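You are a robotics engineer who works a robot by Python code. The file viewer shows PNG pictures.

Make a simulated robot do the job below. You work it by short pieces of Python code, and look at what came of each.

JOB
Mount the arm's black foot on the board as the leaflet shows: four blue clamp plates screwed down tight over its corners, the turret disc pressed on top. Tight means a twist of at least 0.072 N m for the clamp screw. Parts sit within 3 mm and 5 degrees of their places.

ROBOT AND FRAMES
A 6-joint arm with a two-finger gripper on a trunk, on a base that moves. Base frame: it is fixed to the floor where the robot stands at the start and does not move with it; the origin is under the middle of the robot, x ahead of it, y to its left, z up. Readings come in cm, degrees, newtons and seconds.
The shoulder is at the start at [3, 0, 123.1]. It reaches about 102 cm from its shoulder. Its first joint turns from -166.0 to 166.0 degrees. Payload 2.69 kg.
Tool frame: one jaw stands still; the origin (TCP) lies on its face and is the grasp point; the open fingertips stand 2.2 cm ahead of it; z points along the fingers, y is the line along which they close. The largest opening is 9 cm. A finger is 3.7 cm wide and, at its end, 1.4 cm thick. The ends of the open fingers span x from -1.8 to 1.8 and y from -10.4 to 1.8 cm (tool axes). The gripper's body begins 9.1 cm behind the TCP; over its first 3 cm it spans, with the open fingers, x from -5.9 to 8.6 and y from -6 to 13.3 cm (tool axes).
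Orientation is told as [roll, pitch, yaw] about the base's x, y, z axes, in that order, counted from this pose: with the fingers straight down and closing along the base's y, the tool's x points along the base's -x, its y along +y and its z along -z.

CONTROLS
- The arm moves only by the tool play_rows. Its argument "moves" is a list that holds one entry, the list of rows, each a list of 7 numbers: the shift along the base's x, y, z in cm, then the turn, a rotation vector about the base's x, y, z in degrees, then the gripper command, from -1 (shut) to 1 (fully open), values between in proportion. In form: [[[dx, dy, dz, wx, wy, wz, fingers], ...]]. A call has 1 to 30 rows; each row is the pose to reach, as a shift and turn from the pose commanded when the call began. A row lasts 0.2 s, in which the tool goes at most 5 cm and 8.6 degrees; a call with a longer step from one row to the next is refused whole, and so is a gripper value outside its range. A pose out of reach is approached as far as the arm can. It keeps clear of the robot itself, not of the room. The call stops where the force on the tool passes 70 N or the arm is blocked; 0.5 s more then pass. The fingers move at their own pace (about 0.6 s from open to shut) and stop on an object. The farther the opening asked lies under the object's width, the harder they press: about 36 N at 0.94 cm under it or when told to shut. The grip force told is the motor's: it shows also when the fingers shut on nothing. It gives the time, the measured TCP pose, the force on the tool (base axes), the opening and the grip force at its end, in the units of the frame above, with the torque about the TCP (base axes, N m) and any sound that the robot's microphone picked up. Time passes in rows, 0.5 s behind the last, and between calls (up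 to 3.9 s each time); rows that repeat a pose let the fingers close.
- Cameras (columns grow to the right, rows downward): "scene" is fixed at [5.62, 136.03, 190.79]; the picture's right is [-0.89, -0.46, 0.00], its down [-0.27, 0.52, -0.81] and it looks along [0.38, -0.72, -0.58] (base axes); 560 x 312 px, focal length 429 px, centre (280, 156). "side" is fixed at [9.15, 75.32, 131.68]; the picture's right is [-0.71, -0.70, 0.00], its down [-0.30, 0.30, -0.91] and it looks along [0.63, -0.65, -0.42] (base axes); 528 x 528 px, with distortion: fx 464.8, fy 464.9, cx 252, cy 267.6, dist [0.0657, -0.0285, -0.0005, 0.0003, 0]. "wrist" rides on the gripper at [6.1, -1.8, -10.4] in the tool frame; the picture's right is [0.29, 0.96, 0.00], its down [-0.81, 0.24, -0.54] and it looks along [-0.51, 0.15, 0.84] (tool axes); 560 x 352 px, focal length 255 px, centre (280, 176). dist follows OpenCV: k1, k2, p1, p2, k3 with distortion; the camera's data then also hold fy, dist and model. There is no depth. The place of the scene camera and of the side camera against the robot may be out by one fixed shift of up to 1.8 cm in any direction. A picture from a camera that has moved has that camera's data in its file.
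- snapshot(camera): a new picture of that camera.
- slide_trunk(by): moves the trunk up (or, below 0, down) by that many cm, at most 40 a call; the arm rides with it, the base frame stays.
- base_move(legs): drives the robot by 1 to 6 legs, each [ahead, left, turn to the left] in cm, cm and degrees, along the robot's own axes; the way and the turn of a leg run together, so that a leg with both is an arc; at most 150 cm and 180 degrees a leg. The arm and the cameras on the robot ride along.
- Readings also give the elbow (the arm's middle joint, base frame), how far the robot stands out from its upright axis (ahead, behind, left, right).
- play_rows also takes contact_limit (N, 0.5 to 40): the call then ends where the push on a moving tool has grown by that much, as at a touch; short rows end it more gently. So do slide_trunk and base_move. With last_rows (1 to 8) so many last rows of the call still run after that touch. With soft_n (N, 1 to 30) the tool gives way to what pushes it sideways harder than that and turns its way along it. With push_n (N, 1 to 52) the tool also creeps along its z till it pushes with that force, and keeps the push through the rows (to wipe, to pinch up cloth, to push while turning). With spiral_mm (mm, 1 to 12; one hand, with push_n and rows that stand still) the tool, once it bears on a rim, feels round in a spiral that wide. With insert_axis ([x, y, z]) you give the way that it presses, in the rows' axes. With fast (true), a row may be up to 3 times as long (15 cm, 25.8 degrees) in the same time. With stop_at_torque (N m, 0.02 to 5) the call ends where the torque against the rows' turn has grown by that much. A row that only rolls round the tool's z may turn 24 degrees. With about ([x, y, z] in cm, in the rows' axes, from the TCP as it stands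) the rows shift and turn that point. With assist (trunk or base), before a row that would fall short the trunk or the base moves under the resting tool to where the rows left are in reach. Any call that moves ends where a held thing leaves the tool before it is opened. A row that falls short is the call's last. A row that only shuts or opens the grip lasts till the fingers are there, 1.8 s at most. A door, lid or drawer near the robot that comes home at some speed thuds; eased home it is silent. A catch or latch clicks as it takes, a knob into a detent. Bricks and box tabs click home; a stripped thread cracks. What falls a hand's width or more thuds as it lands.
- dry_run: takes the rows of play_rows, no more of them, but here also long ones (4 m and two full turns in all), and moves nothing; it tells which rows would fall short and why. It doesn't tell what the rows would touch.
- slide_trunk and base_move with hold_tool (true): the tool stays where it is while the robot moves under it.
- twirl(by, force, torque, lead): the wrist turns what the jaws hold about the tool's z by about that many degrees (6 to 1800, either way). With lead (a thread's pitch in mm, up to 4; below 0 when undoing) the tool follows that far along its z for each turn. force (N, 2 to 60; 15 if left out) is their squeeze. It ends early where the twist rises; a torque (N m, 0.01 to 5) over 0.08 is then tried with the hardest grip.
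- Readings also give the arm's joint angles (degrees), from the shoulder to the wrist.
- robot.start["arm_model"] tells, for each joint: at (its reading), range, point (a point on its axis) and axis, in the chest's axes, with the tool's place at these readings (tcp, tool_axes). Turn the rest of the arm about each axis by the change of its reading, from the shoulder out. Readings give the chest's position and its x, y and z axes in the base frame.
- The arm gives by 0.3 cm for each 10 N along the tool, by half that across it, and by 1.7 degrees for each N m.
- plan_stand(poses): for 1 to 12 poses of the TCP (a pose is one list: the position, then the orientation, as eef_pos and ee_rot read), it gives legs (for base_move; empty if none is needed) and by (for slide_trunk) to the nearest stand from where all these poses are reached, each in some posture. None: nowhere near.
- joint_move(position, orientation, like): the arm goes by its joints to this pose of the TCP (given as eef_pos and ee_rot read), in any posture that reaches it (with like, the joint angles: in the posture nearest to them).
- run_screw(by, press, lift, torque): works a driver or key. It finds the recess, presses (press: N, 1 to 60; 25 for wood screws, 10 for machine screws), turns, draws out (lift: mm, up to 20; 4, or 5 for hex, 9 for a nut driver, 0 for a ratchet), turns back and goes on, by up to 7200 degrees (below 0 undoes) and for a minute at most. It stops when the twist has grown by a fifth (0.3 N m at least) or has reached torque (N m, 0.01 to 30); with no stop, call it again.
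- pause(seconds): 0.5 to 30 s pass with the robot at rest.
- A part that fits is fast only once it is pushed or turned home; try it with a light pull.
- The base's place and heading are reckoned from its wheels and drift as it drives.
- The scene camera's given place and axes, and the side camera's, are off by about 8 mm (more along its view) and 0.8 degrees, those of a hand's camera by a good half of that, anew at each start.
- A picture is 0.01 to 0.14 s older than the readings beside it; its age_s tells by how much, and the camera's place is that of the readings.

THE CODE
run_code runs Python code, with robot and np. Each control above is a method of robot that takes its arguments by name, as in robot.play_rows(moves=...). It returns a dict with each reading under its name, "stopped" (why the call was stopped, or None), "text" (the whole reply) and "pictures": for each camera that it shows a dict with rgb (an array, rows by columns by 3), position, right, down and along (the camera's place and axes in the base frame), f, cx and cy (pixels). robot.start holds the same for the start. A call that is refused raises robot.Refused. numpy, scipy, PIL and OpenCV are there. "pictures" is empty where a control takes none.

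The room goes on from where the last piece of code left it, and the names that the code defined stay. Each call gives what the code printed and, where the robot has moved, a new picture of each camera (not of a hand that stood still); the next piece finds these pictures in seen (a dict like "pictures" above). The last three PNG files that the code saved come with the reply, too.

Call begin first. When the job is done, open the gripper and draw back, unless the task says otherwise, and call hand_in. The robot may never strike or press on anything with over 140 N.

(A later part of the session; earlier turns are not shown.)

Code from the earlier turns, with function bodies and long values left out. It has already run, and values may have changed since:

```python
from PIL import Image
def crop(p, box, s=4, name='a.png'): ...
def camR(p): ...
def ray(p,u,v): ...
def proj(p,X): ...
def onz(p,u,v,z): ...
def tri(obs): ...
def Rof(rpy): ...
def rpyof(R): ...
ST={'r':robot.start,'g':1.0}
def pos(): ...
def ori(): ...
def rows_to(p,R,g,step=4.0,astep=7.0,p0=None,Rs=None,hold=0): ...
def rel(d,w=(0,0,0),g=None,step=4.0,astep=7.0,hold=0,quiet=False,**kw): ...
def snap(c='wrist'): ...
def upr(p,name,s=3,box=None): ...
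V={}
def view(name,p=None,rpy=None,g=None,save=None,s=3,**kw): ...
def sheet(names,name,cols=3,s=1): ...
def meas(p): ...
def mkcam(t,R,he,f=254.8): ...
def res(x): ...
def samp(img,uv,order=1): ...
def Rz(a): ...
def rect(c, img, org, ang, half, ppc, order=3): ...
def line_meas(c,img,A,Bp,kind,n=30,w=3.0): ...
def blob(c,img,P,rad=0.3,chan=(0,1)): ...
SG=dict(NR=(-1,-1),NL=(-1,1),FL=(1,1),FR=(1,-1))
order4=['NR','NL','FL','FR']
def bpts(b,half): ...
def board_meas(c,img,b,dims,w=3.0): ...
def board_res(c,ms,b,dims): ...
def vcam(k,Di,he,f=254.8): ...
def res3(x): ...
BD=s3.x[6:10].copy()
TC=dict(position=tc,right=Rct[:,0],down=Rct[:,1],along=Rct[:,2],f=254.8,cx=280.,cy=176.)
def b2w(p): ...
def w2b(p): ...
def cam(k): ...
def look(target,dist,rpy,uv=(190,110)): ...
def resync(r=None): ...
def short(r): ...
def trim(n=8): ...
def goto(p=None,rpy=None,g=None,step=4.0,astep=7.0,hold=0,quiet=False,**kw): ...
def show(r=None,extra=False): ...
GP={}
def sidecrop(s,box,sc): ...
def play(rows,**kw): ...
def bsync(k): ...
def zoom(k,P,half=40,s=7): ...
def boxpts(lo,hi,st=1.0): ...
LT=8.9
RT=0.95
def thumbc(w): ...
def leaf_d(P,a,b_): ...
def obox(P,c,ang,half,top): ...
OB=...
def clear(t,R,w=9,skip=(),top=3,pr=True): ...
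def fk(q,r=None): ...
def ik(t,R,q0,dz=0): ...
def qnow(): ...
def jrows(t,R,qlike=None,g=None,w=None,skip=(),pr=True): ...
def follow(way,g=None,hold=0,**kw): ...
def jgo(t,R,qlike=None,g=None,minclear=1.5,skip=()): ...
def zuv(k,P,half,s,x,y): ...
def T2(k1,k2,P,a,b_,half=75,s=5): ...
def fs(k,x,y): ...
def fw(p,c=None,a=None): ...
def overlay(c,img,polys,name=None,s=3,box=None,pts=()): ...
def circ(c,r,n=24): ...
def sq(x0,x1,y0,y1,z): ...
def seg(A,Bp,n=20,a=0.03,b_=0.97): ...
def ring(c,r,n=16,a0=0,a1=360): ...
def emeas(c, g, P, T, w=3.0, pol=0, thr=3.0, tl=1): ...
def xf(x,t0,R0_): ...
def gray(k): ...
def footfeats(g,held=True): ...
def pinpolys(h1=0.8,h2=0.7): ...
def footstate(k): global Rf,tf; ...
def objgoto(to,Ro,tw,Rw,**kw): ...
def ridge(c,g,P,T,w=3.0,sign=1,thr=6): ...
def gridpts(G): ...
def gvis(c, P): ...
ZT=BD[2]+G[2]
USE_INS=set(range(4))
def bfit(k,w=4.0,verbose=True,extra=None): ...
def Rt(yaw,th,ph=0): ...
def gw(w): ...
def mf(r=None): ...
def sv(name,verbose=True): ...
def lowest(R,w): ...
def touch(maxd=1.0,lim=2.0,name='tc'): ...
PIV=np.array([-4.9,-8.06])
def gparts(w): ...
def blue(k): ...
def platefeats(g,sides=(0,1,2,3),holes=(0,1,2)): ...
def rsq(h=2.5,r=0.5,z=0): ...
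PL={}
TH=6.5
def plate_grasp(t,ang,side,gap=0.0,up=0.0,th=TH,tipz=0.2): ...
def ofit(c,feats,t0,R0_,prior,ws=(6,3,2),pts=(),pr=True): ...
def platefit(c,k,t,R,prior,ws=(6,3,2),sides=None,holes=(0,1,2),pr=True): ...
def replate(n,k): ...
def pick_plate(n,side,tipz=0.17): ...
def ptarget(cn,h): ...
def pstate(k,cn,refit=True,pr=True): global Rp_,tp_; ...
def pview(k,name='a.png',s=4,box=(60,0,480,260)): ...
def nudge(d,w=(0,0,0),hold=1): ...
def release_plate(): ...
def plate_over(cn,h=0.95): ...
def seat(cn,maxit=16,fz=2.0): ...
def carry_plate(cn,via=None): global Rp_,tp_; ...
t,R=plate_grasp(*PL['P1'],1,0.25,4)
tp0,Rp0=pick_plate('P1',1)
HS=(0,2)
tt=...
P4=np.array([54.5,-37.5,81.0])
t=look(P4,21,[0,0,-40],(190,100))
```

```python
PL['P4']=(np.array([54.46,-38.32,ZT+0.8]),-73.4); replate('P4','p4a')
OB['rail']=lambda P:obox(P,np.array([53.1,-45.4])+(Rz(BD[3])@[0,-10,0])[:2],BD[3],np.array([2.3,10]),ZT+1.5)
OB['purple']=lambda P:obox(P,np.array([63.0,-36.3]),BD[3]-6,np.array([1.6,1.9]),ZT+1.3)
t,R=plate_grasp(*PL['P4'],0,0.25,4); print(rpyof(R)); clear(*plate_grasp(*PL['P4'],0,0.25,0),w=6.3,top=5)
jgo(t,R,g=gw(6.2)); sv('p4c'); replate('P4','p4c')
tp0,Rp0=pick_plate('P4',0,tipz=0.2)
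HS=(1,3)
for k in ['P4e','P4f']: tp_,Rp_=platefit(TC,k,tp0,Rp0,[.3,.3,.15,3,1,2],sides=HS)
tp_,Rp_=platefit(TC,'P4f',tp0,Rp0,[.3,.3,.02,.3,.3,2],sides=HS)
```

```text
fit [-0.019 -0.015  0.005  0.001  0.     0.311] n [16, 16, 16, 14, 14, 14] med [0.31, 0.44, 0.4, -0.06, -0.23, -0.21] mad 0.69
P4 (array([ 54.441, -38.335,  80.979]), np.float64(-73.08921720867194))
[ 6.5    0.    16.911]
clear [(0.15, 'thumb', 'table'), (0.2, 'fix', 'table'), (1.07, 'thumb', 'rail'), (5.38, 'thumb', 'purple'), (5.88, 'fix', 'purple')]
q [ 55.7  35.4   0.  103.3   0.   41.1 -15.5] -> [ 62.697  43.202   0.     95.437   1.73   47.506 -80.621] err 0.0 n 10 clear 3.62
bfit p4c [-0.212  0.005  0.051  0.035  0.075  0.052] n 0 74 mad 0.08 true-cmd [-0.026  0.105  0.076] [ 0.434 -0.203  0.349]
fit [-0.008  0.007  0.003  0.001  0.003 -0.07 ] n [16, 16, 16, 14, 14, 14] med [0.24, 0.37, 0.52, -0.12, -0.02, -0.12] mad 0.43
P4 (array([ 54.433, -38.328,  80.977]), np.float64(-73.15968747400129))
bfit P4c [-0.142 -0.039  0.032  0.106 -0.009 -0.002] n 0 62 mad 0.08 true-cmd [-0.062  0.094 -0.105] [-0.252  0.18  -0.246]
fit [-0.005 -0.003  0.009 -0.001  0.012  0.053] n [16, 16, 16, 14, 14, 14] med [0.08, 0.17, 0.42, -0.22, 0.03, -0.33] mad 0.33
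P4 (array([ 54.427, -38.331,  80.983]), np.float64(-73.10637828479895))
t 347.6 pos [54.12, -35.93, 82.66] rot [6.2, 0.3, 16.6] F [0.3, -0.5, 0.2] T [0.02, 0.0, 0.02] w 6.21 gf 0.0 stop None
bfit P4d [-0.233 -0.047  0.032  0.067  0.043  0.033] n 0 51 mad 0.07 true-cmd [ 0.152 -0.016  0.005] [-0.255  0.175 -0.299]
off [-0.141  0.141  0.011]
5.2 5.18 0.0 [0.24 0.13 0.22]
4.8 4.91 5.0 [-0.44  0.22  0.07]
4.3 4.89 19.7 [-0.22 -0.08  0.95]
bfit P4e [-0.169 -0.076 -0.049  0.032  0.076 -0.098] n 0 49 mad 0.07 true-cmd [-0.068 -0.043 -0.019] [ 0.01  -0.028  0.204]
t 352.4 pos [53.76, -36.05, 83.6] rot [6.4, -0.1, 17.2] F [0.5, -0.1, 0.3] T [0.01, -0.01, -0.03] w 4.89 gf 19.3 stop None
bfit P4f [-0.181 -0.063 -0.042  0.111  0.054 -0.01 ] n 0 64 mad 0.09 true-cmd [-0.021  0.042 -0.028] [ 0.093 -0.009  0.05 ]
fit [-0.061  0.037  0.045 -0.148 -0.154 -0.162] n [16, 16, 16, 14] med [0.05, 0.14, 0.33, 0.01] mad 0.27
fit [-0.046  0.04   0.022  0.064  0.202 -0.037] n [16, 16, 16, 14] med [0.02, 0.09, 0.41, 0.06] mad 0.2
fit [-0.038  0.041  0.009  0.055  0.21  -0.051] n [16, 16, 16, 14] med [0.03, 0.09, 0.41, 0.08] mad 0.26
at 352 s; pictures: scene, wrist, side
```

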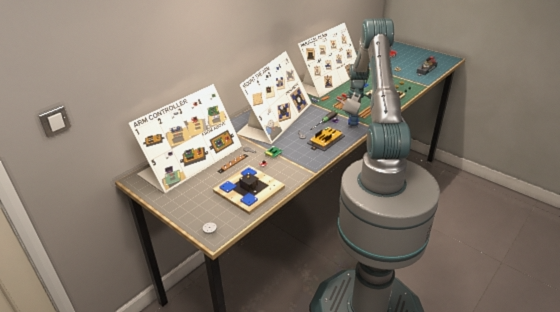

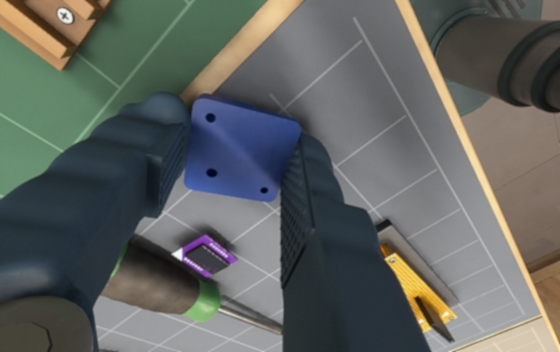

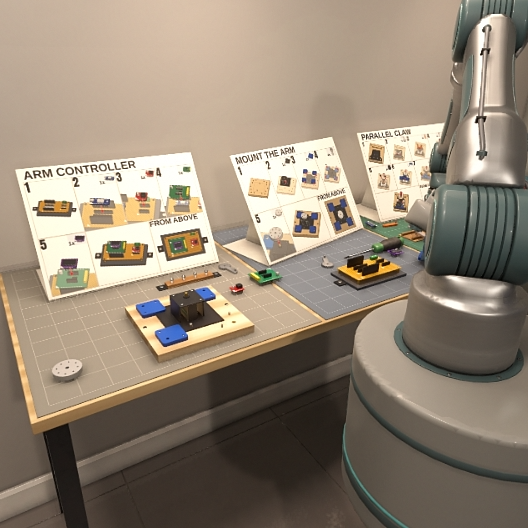

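```python
carry_plate('NR',via=lambda: jgo([66,-5,95],Rt(-50,TH))); e=seat('NR'); pview('pl')
```

```text
q [ 62.7  37.9   0.   94.2   1.6  54.1 -80.7] -> [ 28.76   17.523   0.    125.895  10.557  34.39   12.781] err 0.0 n 14 clear 7.38
q [ 29.2  17.7   0.  125.7  10.3  34.5  12.7] -> [-12.365  20.696   0.    126.798  -7.827  27.037 124.409] err 0.0 n 16 clear 4.06
bfit pl [-0.125 -0.02  -0.026 -0.057  0.099  0.022] n 32 70 mad 0.25 true-cmd [ 0.105 -0.032 -0.07 ] [-0.21  -0.125 -0.161]
fit [-0.005  0.001  0.003  0.005  0.076 -0.058] n [16, 16, 16, 14] med [0.06, 0.0, 0.36, 0.08] mad 0.24
plate err [ 0.116 -0.007  2.371] [ 0.304  0.226 -0.169]
[-0.047 -0.029  1.226] [-0.126 -0.275  0.359]
[0.03  0.068 0.888] [-0.016 -0.299 -0.115]
[-0.047 -0.02   0.999] [-0.103 -0.26  -0.124]
[ 0.033 -0.094  0.965] [-0.093 -0.283 -0.153]
[0.007 0.079 0.93 ] [-0.038 -0.258 -0.162]
[-0.013 -0.047 -0.102] -> [0.084 0.005 0.794] [-0.05  -0.245 -0.14 ] [ 0.176 -0.346 -0.31 ] [0.03, 0.01, 0.02]
[-0.048 -0.003 -0.116] -> [-0.04   0.017  0.697] [-0.074 -0.244 -0.127] [ 0.565 -0.096  0.51 ] [0.02, 0.04, -0.02]
[ 0.015 -0.01  -0.087] -> [-0.044  0.013  0.694] [-0.045 -0.241 -0.12 ] [0.604 0.142 0.18 ] [-0.02, -0.02, 0.0]
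[ 0.018 -0.008 -0.099] -> [-0.03   0.002  0.563] [-0.059 -0.244 -0.127] [ 0.54   0.187 -0.55 ] [0.0, -0.05, 0.03]
[ 0.009 -0.001 -0.12 ] -> [-0.03  -0.016  0.43 ] [-0.048 -0.242 -0.133] [ 0.201 -0.091 -0.38 ] [0.0, -0.01, 0.01]
[ 0.002 -0.001 -0.118] -> [-0.01  -0.02   0.287] [-0.033 -0.257 -0.162] [ 0.405 -0.119 -0.39 ] [0.0, 0.01, 0.0]
[ 0.005 -0.001 -0.119] -> [0.038 0.013 0.119] [-0.061 -0.28  -0.107] [-0.635 -0.565  1.69 ] [0.0, 0.01, 0.01]
at 370 s; pictures: scene, wrist, side, a.png
```

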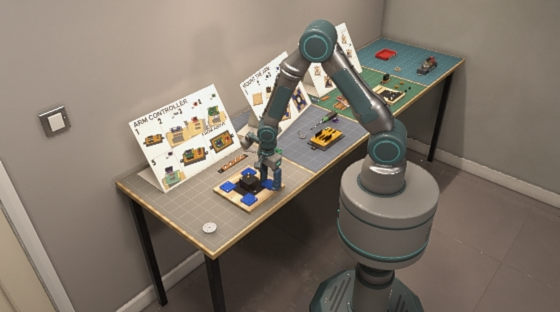

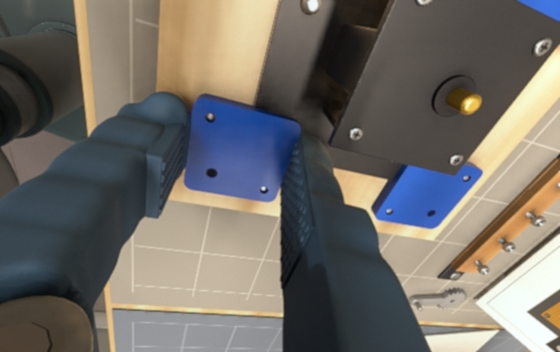

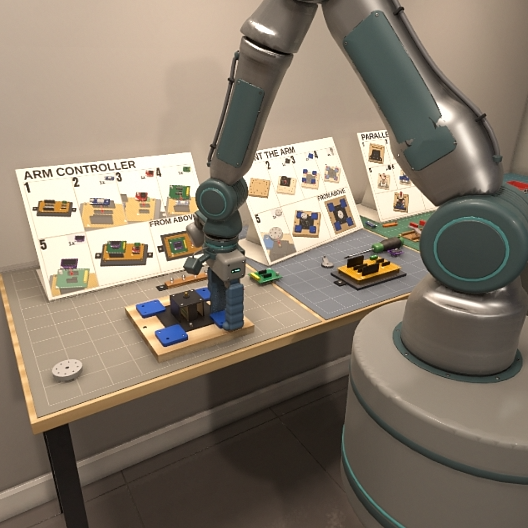

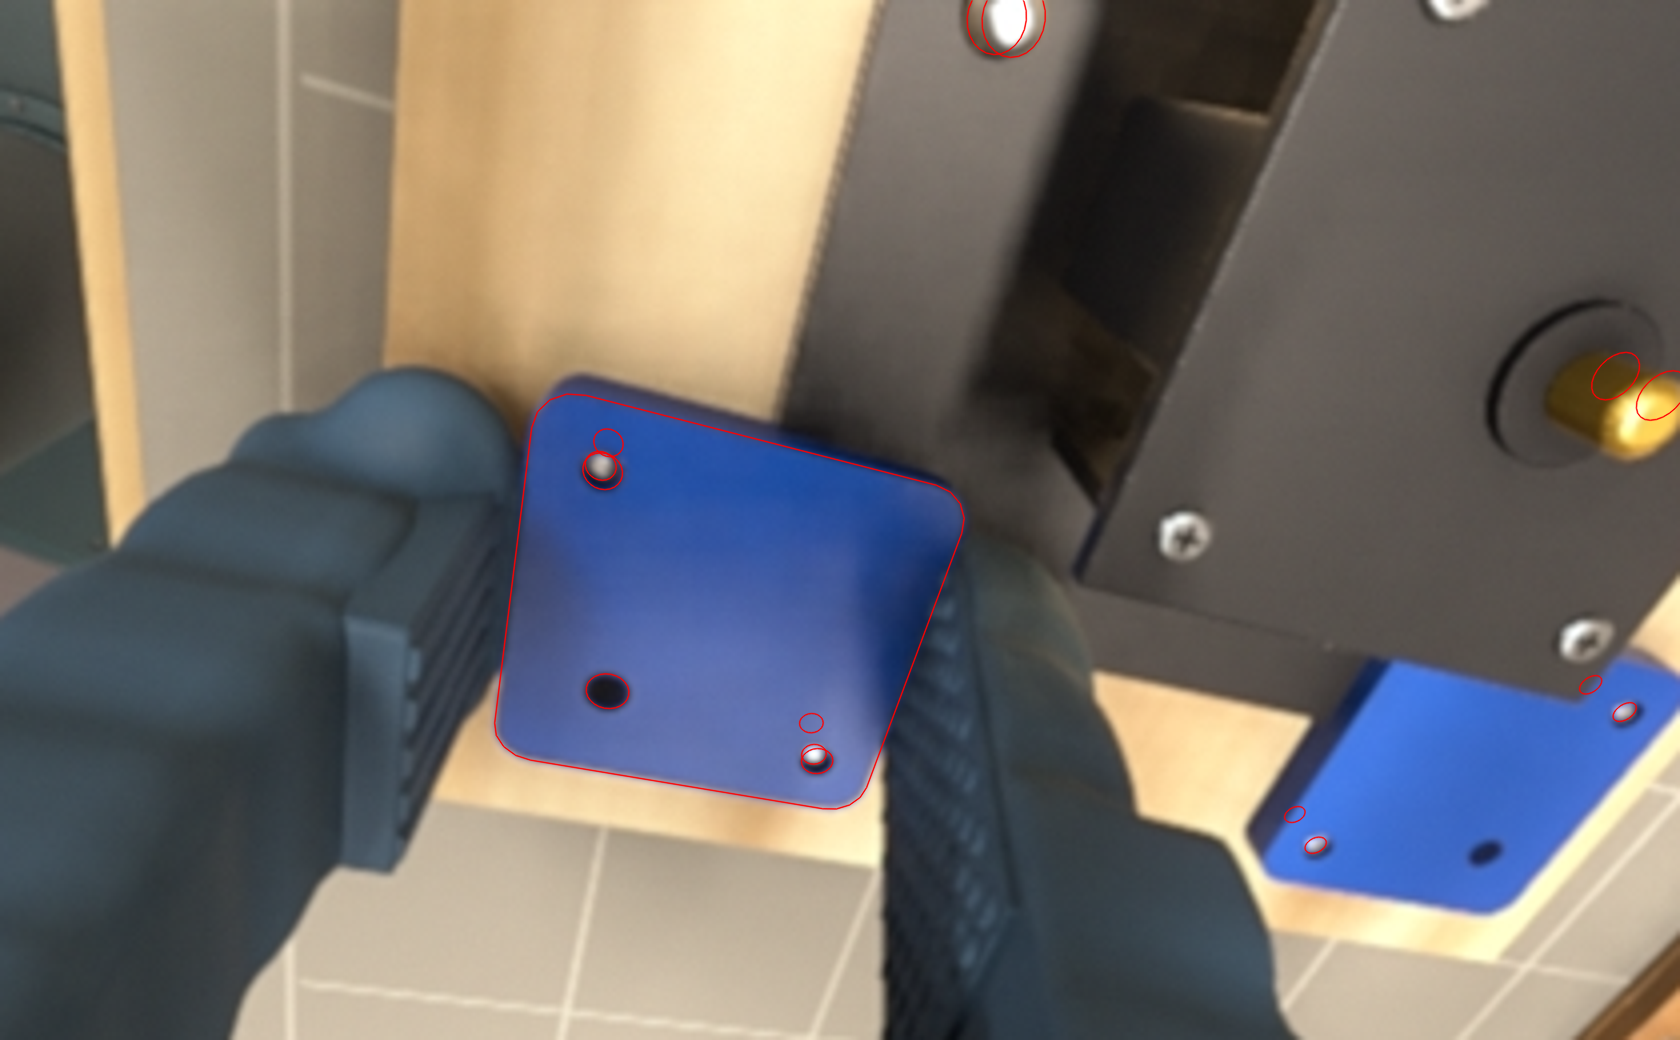

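```python
release_plate(); USE_INS.discard(0)
OB['pNR']=lambda P:obox(P,b2w([-5.8,-5.8,0]),BD[3],np.array([2.5,2.5]),BD[2]+1.0)
rel([0,0,3],quiet=True)
AV=[]
for n,rpy,d,uv in [('a0',[0,0,-105],24,(190,100)),('a1',[0,0,-15],24,(190,100)),('a2',[0,0,75],24,(190,100))]:
    t=look(BD[:3],d,rpy,uv); jgo(t,rpy,g=1); sv(n); AV.append(n)
Image.fromarray(np.hstack([rect(cam(k),V[k]['rgb'],b2w([0,0,0.8]),BD[3],10.5,28) for k in AV])).save('a.png')
def ringc(k,P,r,g=None,pol=1):
    c=cam(k); a=V[k]['rgb'].astype(float); g=a[...,2]-0.6*a[...,0] if g is None else g
    Pp,T=ring([0,0,0],r,16); t,R=ofit(c,[(g,Pp,T,pol,2,0.4)],np.array(P),np.eye(3),[.2,.2,.001,.001,.001,.001],ws=(3,2),pr=False); return proj(c,t)[0]
HOLE={}
for cn in order4:
    P=b2w([7*SG[cn][0],7*SG[cn][1],0.8]); obs=[]
    for k in AV+['pv3','pv2','pv0']:
        u=proj(cam(k),P)[0]
        if 8<u[0]<552 and 8<u[1]<344:
            ring_b=samp(blue(k),proj(cam(k),circ(P,0.55)))
            if ring_b.min()>55: obs.append((cam(k),*ringc(k,P,0.265)))
    if len(obs)>1: X,e=tri(obs); HOLE[cn]=X; print(cn,w2b(X),e)
```

```text
t 375.3 pos [71.21, 21.48, 91.12] rot [6.2, -0.2, -105.2] F [-0.2, 0.1, -0.5] T [0.04, 0.04, 0.0] w 5.95 gf 0.1 stop None
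q [-11.8  19.    0.  125.7  -6.   29.9 122.1] -> [-12.273  35.539   0.     96.019  -0.03   48.42  117.433] err 0.0 n 5 clear 5.03
bfit a0 [ 0.004 -0.001  0.044  0.049 -0.021 -0.075] n 56 60 mad 0.33 true-cmd [-0.003  0.062 -0.136] [-0.367  0.114 -0.154]
q [-12.5  35.3   0.   96.5  -0.4  48.2 118.1] -> [-23.104  29.555   0.    106.831  -0.001  43.417  38.283] err 0.0 n 14 clear 5.93
bfit a1 [-0.06  -0.035 -0.01   0.055  0.092  0.   ] n 57 95 mad 0.1 true-cmd [0.019 0.081 0.077] [0.256 0.343 0.572]
q [-23.1  29.7   0.  106.5   0.4  43.7  37.3] -> [-17.744  18.713   0.    125.959  -0.109  35.004 -57.107] err 0.0 n 14 clear 5.75
bfit a2 [ 0.04  -0.035 -0.015 -0.04  -0.01   0.09 ] n 56 44 mad 0.12 true-cmd [ 0.038 -0.067  0.177] [-0.2   -0.107 -0.112]
NR [-7.046 -6.959  0.814] [0.009 0.009]
NL [-7.023  6.978  0.813] [0.005 0.007 0.004]
FL [7.043 6.955 0.801] [0.007 0.006 0.011 0.005 0.016]
FR [ 7.032 -7.017  0.805] [0.015 0.009 0.008]
at 384 s; pictures: scene, wrist, side, a.png
```

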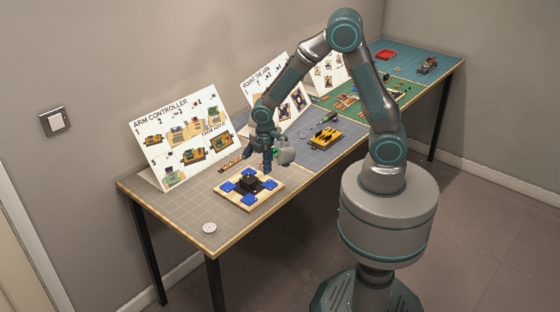

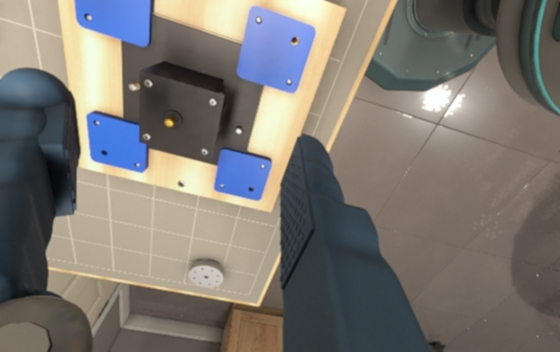

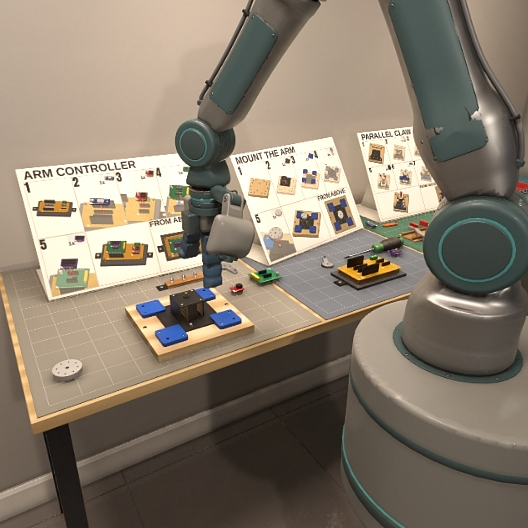

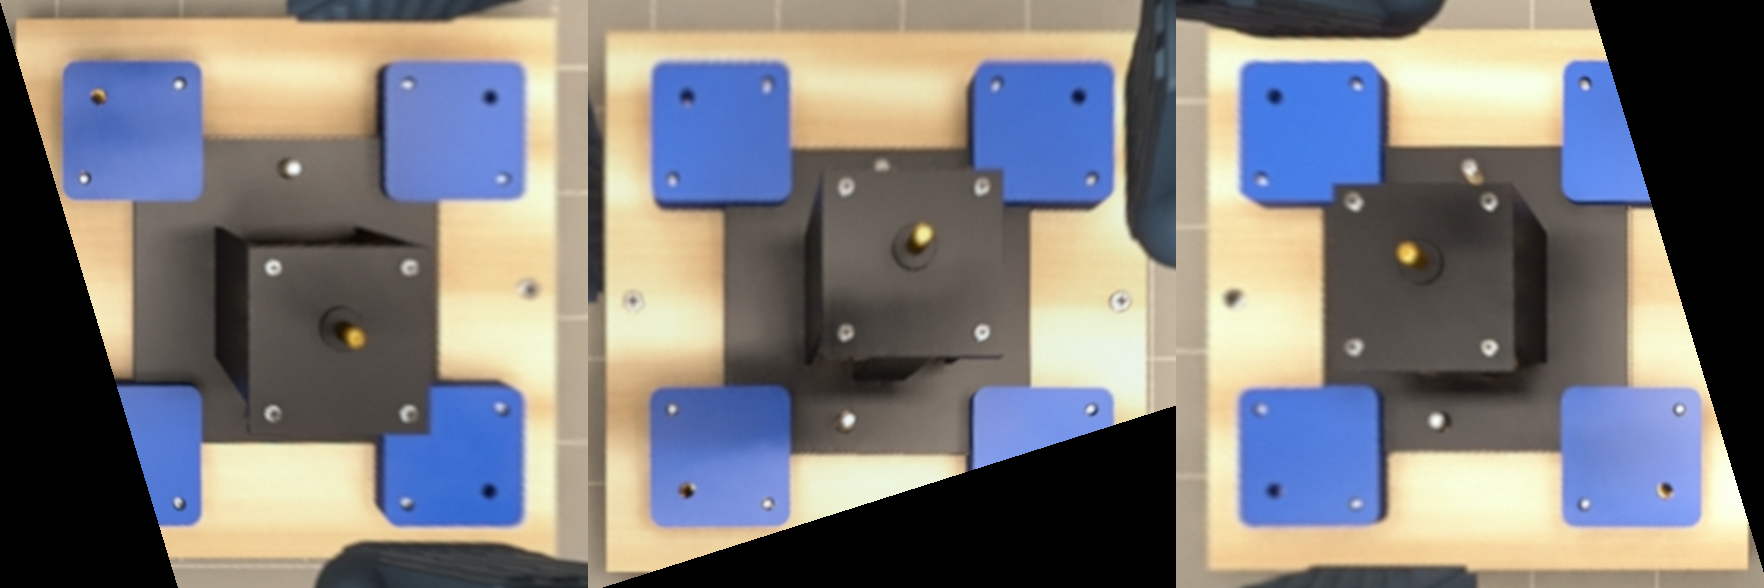

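```python
def screwgeo(th,hc=0.88,e0=0.03,rh=0.4):
    # 2D: fixed tip e0 above the strip; head's rim at height hc; returns opening, head centre (tool y,z), thumb's bottom height, contact angle
    a=np.radians(th); dn=np.array([-np.sin(a),np.cos(a)]); hz=np.array([-np.cos(a),-np.sin(a)])
    A=np.array([0.03,2.25-(hc-e0)/np.cos(a)]); Hc=A+rh*hz; Bp=A+2*rh*hz
    from scipy.optimize import brentq
    w=brentq(lambda w:np.linalg.norm(thumbc(w)-Bp)-RT,0.05,1.5); c=thumbc(w)
    return w,Hc,hc-((c-Hc)@dn+RT),np.degrees(np.arcsin((Bp-c)@dn/RT))
for th in [18,20,22,24,26,28]: print(th,screwgeo(th))
print(ST['r']['trunk travel left (down, up)'])
for dz in [0,-8,-15,15,30]:
    print(dz,[ik(p,Rt(-105,23),[-10,35,0,110,0,20,110],dz)[0][[1,3,4,5]].round(0) for p in [[91,18,83],[89,10,83],b2w([7,7,2.5]),b2w([7,-7,2.5]),b2w([-7,7,2.5]),b2w([-7,-7,2.5])]])
print('yaw75',[ik(p,Rt(75,23),[-10,35,0,90,0,60,-70],0)[0][[1,3,4,5]].round(0) for p in [[91,18,83],[89,10,83],b2w([7,7,2.5]),b2w([7,-7,2.5]),b2w([-7,7,2.5]),b2w([-7,-7,2.5])]])
clear([91.3,18.4,83.2],Rt(75,23),0.6,top=6); clear([91.7,18.3,83.2],Rt(-105,23),0.6,top=6)
```

```text
Traceback (most recent call last):
  File "code55", line 9, in <module>
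    for th in [18,20,22,24,26,28]: print(th,screwgeo(th))
                                            ~~~~~~~~^^^^
  File "code55", line 7, in screwgeo
    w=brentq(lambda w:np.linalg.norm(thumbc(w)-Bp)-RT,0.05,1.5); c=thumbc(w)
ValueError: f(a) and f(b) must have different signs
at 384 s; pictures: none, as the robot has not moved
```

```python
def screwgeo(th,hc=0.88,e0=0.03,rh=0.4):
    a=np.radians(th); dn=np.array([-np.sin(a),np.cos(a)]); hz=np.array([-np.cos(a),-np.sin(a)])
    A=np.array([0.03,2.25-(hc-e0)/np.cos(a)]); Hc=A+rh*hz
    side=A+2*rh*hz+np.linspace(0,0.24,9)[:,None]*dn
    for w in np.arange(1.5,0,-0.005):
        c=thumbc(w); dd=np.linalg.norm(side-c,axis=1)
        if dd.min()<RT:
            Bp=side[dd.argmin()]; return dict(w=round(w,3),Hc=Hc,bottom=round(hc-((c-Hc)@dn+RT),2),beta=round(np.degrees(np.arcsin((Bp-c)@dn/RT)),1),out=round((c-Hc)@hz,2))
for hc in [0.8,0.88]:
  for th in [24,26,28,30,32,34,36,38]: print(hc,th,screwgeo(th,hc))
print(ST['r']['trunk travel left (down, up)'])
for dz in [0,-8,-15,15,30]:
    print(dz,[ik(p,Rt(-105,32),[-10,35,0,110,0,20,110],dz)[0][[1,3,4,5]].round(0) for p in [[91,18,83],[89,10,83],b2w([7,7,2.5]),b2w([7,-7,2.5]),b2w([-7,7,2.5]),b2w([-7,-7,2.5])]])
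print('yaw75',[ik(p,Rt(75,32),[-10,35,0,90,0,60,-70],0)[0][[1,3,4,5]].round(0) for p in [[91,18,83],[89,10,83],b2w([7,7,2.5]),b2w([7,-7,2.5]),b2w([-7,7,2.5]),b2w([-7,-7,2.5])]])
clear([91.3,18.4,83.2],Rt(75,32),0.6,top=6); clear([91.7,18.3,83.2],Rt(-105,32),0.6,top=6)
```

```text
0.8 24 None
0.8 26 None
0.8 28 None
0.8 30 None
0.8 32 None
0.8 34 None
0.8 36 None
0.8 38 {'w': np.float64(0.22), 'Hc': array([-0.285,  1.027]), 'bottom': np.float64(0.1), 'beta': np.float64(15.1), 'out': np.float64(1.32)}
0.88 24 None
0.88 26 None
0.88 28 None
0.88 30 None
0.88 32 {'w': np.float64(0.15), 'Hc': array([-0.309,  1.036]), 'bottom': np.float64(0.4), 'beta': np.float64(29.6), 'out': np.float64(1.23)}
0.88 34 {'w': np.float64(0.305), 'Hc': array([-0.302,  1.001]), 'bottom': np.float64(0.18), 'beta': np.float64(15.1), 'out': np.float64(1.32)}
0.88 36 {'w': np.float64(0.365), 'Hc': array([-0.294,  0.964]), 'bottom': np.float64(0.04), 'beta': np.float64(6.7), 'out': np.float64(1.34)}
0.88 38 {'w': np.float64(0.405), 'Hc': array([-0.285,  0.925]), 'bottom': np.float64(-0.08), 'beta': np.float64(-0.7), 'out': np.float64(1.35)}
[-16.0, 38.0]
0 [array([  45.,  108., -105.,   12.]), array([ 43., 113.,  44., -11.]), array([ 41., 114., -93.,  20.]), array([ 36., 127.,  44., -18.]), array([  35.,  131., -105.,   26.]), array([ 31., 147.,  38., -31.])]
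-8 [array([ 36., 109., -67.,  13.]), array([ 34., 114., -80.,   8.]), array([ 32., 114., -68.,  21.]), array([  25.,  128., -101.,   13.]), array([ 23., 131., -80.,  25.]), array([  15.,  148., -117.,   20.])]
-15 [array([ 29., 107., -42.,  18.]), array([ 27., 112., -37.,  13.]), array([ 25., 112., -50.,  26.]), array([ 17., 126., -58.,  15.]), array([ 14., 129., -60.,  29.]), array([  3., 145., -75.,  19.])]
15 [array([ 64., 101.,  40., -19.]), array([ 63., 105.,  21., -21.]), array([ 61., 107.,  57., -24.]), array([ 59., 120.,  26., -31.]), array([ 58., 124.,  51., -33.]), array([ 59., 138.,  25., -47.])]
30 [array([ 84.,  84.,  33., -22.]), array([ 83.,  89.,  18., -25.]), array([ 81.,  92.,  48., -27.]), array([ 80., 105.,  22., -36.]), array([ 80., 108.,  44., -37.]), array([ 83., 121.,  23., -53.])]
yaw75 [array([75., 41.,  8., 95.]), array([71., 49.,  5., 92.]), array([63., 64., 14., 83.]), array([56., 79.,  8., 76.]), array([49., 96., 19., 64.]), array([ 44., 108.,  12.,  59.])]
clear [(-0.05, 'wrist', 'leafL'), (0.12, 'body', 'leafL'), (0.17, 'thumb', 'strip'), (0.33, 'fix', 'strip'), (0.6, 'thumb', 'leafL'), (0.99, 'thumb', 'table')]
clear [(0.17, 'thumb', 'strip'), (0.23, 'fix', 'strip'), (0.99, 'thumb', 'table'), (1.12, 'fix', 'table'), (2.39, 'thumb', 'board'), (2.55, 'thumb', 'pFR')]
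at 384 s; pictures: none, as the robot has not moved
```

```python
PR=[]
def probe(Pw,zs,yaw,th,w,skip=()):
    R=Rt(yaw,th); c=thumbc(w); t=np.r_[Pw[:2],zs+RT]-R@[0,c[0],c[1]]
    cl=clear(t+[0,0,0.5],R,w,top=3)
    way,cl2,q1,e=jrows(t+[0,0,2.5],R,w=w,pr=False)
    if cl<0.05 or cl2<1.0 or abs(q1[5])<10: print('skip',cl,cl2,q1); return
    follow(way,g=gw(w)); goto(t+[0,0,1.2],R,step=1,quiet=True); sv('tc0',False); goto(t+[0,0,0.75],R,step=0.3,quiet=True)
    p=touch(1.3,2.0); F=mf()[2]
    if F<0.5: nudge([0,0,-0.05],hold=3); sv('tc',False); p=V['tc']; F=mf()[2]
    d=p['Rt'].T@[0,0,-1]; c=thumbc(p['w']); e=(c-PIV)/LT
    ang=np.degrees(np.arctan2(-d[1],d[2])-np.arctan2(-e[0],e[1]))
    sup=p['t'][2]-zs-c@d[1:]-1.0*abs(d[0]); PR.append((p['w'],th,ang,sup,F)); print('w %.2f th %.0f ang %.1f support %.3f F %.1f'%PR[-1])
    rel([0,0,2.5],quiet=True)
jgo(b2w([0,15,9]),Rt(-15,5))
for th in [4,14,24,34]: probe(b2w([0,7.2,0]),BD[2],-15.1,th,8.9)
```

```text
q [-17.7  18.7   0.  125.8  -0.3  35.2 -56.8] -> [-25.956  37.712   0.     97.939   5.772  40.936  36.841] err 0.0 n 14 clear 4.02
clear [(0.5, 'thumb', 'board'), (1.01, 'fix', 'table'), (1.52, 'thumb', 'pFL')]
touch True F [-0.1  -0.25 -0.14] T [0.02, -0.04, -0.03] w 8.98 z 83.10277990674624
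w 8.99 th 4 ang -30.6 support 1.156 F 0.7
clear [(0.5, 'thumb', 'board'), (1.52, 'thumb', 'pFL'), (1.52, 'thumb', 'pNL')]
touch True F [ 0.13 -0.08  0.01] T [-0.02, 0.02, 0.02] w 8.96 z 84.78421261333003
w 8.96 th 14 ang -20.2 support 1.101 F 0.3
clear [(0.5, 'thumb', 'board'), (1.52, 'thumb', 'pFL'), (1.52, 'thumb', 'pNL')]
touch True F [-0.26  0.03  1.15] T [-0.04, 0.06, 0.0] w 8.96 z 86.31773660925083
w 8.96 th 24 ang -10.5 support 1.016 F 1.1
clear [(0.5, 'thumb', 'board'), (1.52, 'thumb', 'pFL'), (1.52, 'thumb', 'pNL')]
touch True F [-0.01 -0.15  1.66] T [-0.12, -0.02, 0.0] w 8.96 z 87.81751920926745
w 8.96 th 34 ang -0.4 support 0.935 F 1.7
at 419 s; pictures: scene, wrist, side
```

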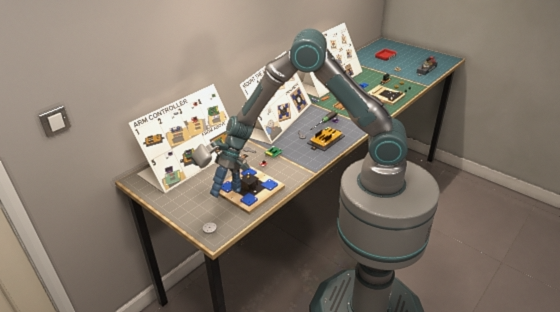

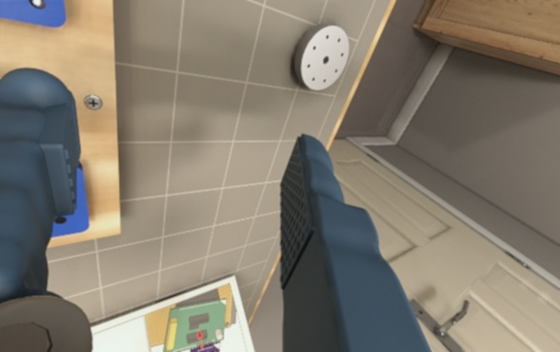

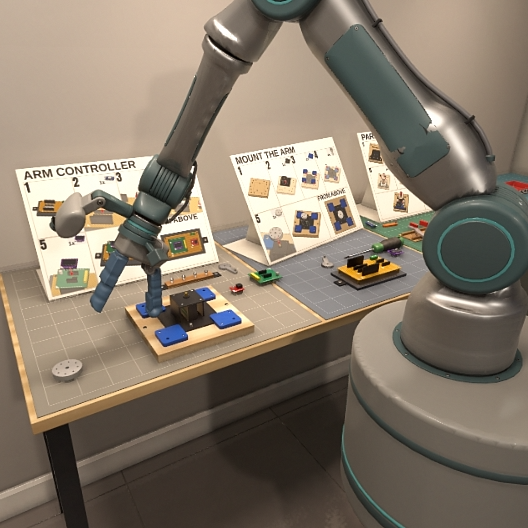

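```python
rel([0,0,3],quiet=True); jgo(b2w([0,14,12]),Rt(-15,5))
# side camera in the tool frame (from the readings at that time), shifted so that the fixed tip matches
k='h-0.8'; tt,Rr=meas(V[k]); s_=GP[-0.8][0]
SCt=dict(s_); SCt['position']=Rr.T@(s_['position']-tt)
for a in('right','down','along'): SCt[a]=Rr.T@s_[a]
print(SCt['position'],proj(SCt,[[1.7,0.1,2.25],[1.7,1.8,0]]))
def onx(c,u,v,x): o,d=ray(c,u,v); return o+d*(x-o[0])/d[0]
ims=[];ws=[]
gl=[1,0.4,0.1,-0.4,-0.8,-1]
for g in gl:
    w=GP[g][1]; c=thumbc(w)
    u=proj(SCt,[0.9,c[0],c[1]])[0]+[0,0]; x,y=int(u[0]),int(u[1])
    ims.append(sidecrop(GP[g][0],(x-45,y-45,x+55,y+55),6)); print(g,w,c,(x-45,y-45))
    u=proj(TC,[0.9,c[0],c[1]])[0]; x,y=int(u[0]),int(u[1])
    ws.append(overlay(TC,V['h%s'%g]['rgb'],[],None,6,(x-50,y-50,x+50,y+50),[[0.9,c[0],c[1]]])); print('   ',(x-50,y-50))
Image.fromarray(np.vstack([np.hstack(ims[:3]),np.hstack(ims[3:])])).save('a.png')
Image.fromarray(np.vstack([np.hstack(ws[:3]),np.hstack(ws[3:])])).save('b.png')
```

```text
q [-17.   32.5   0.  111.   61.9  32.5 -20.6] -> [-25.096  33.928   0.     98.788   5.636  43.918  36.317] err 0.0 n 9 clear 4.15
[23.082 -1.407  0.014] [[220.198 314.042]
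 [183.138 265.134]]
1 8.97 [-9.92  -0.711] (388, 204)
    (-15, 57)
0.4 6.29 [-7.24   0.527] (330, 231)
    (80, 67)
0.1 4.95 [-5.9    0.784] (302, 236)
    (115, 73)
-0.4 2.66 [-3.61   0.746] (254, 235)
    (167, 88)
-0.8 0.96 [-1.91   0.323] (218, 226)
    (203, 102)
-1 0.0 [-0.95  -0.085] (198, 218)
    (223, 112)
at 422 s; pictures: scene, wrist, side, a.png, b.png
```

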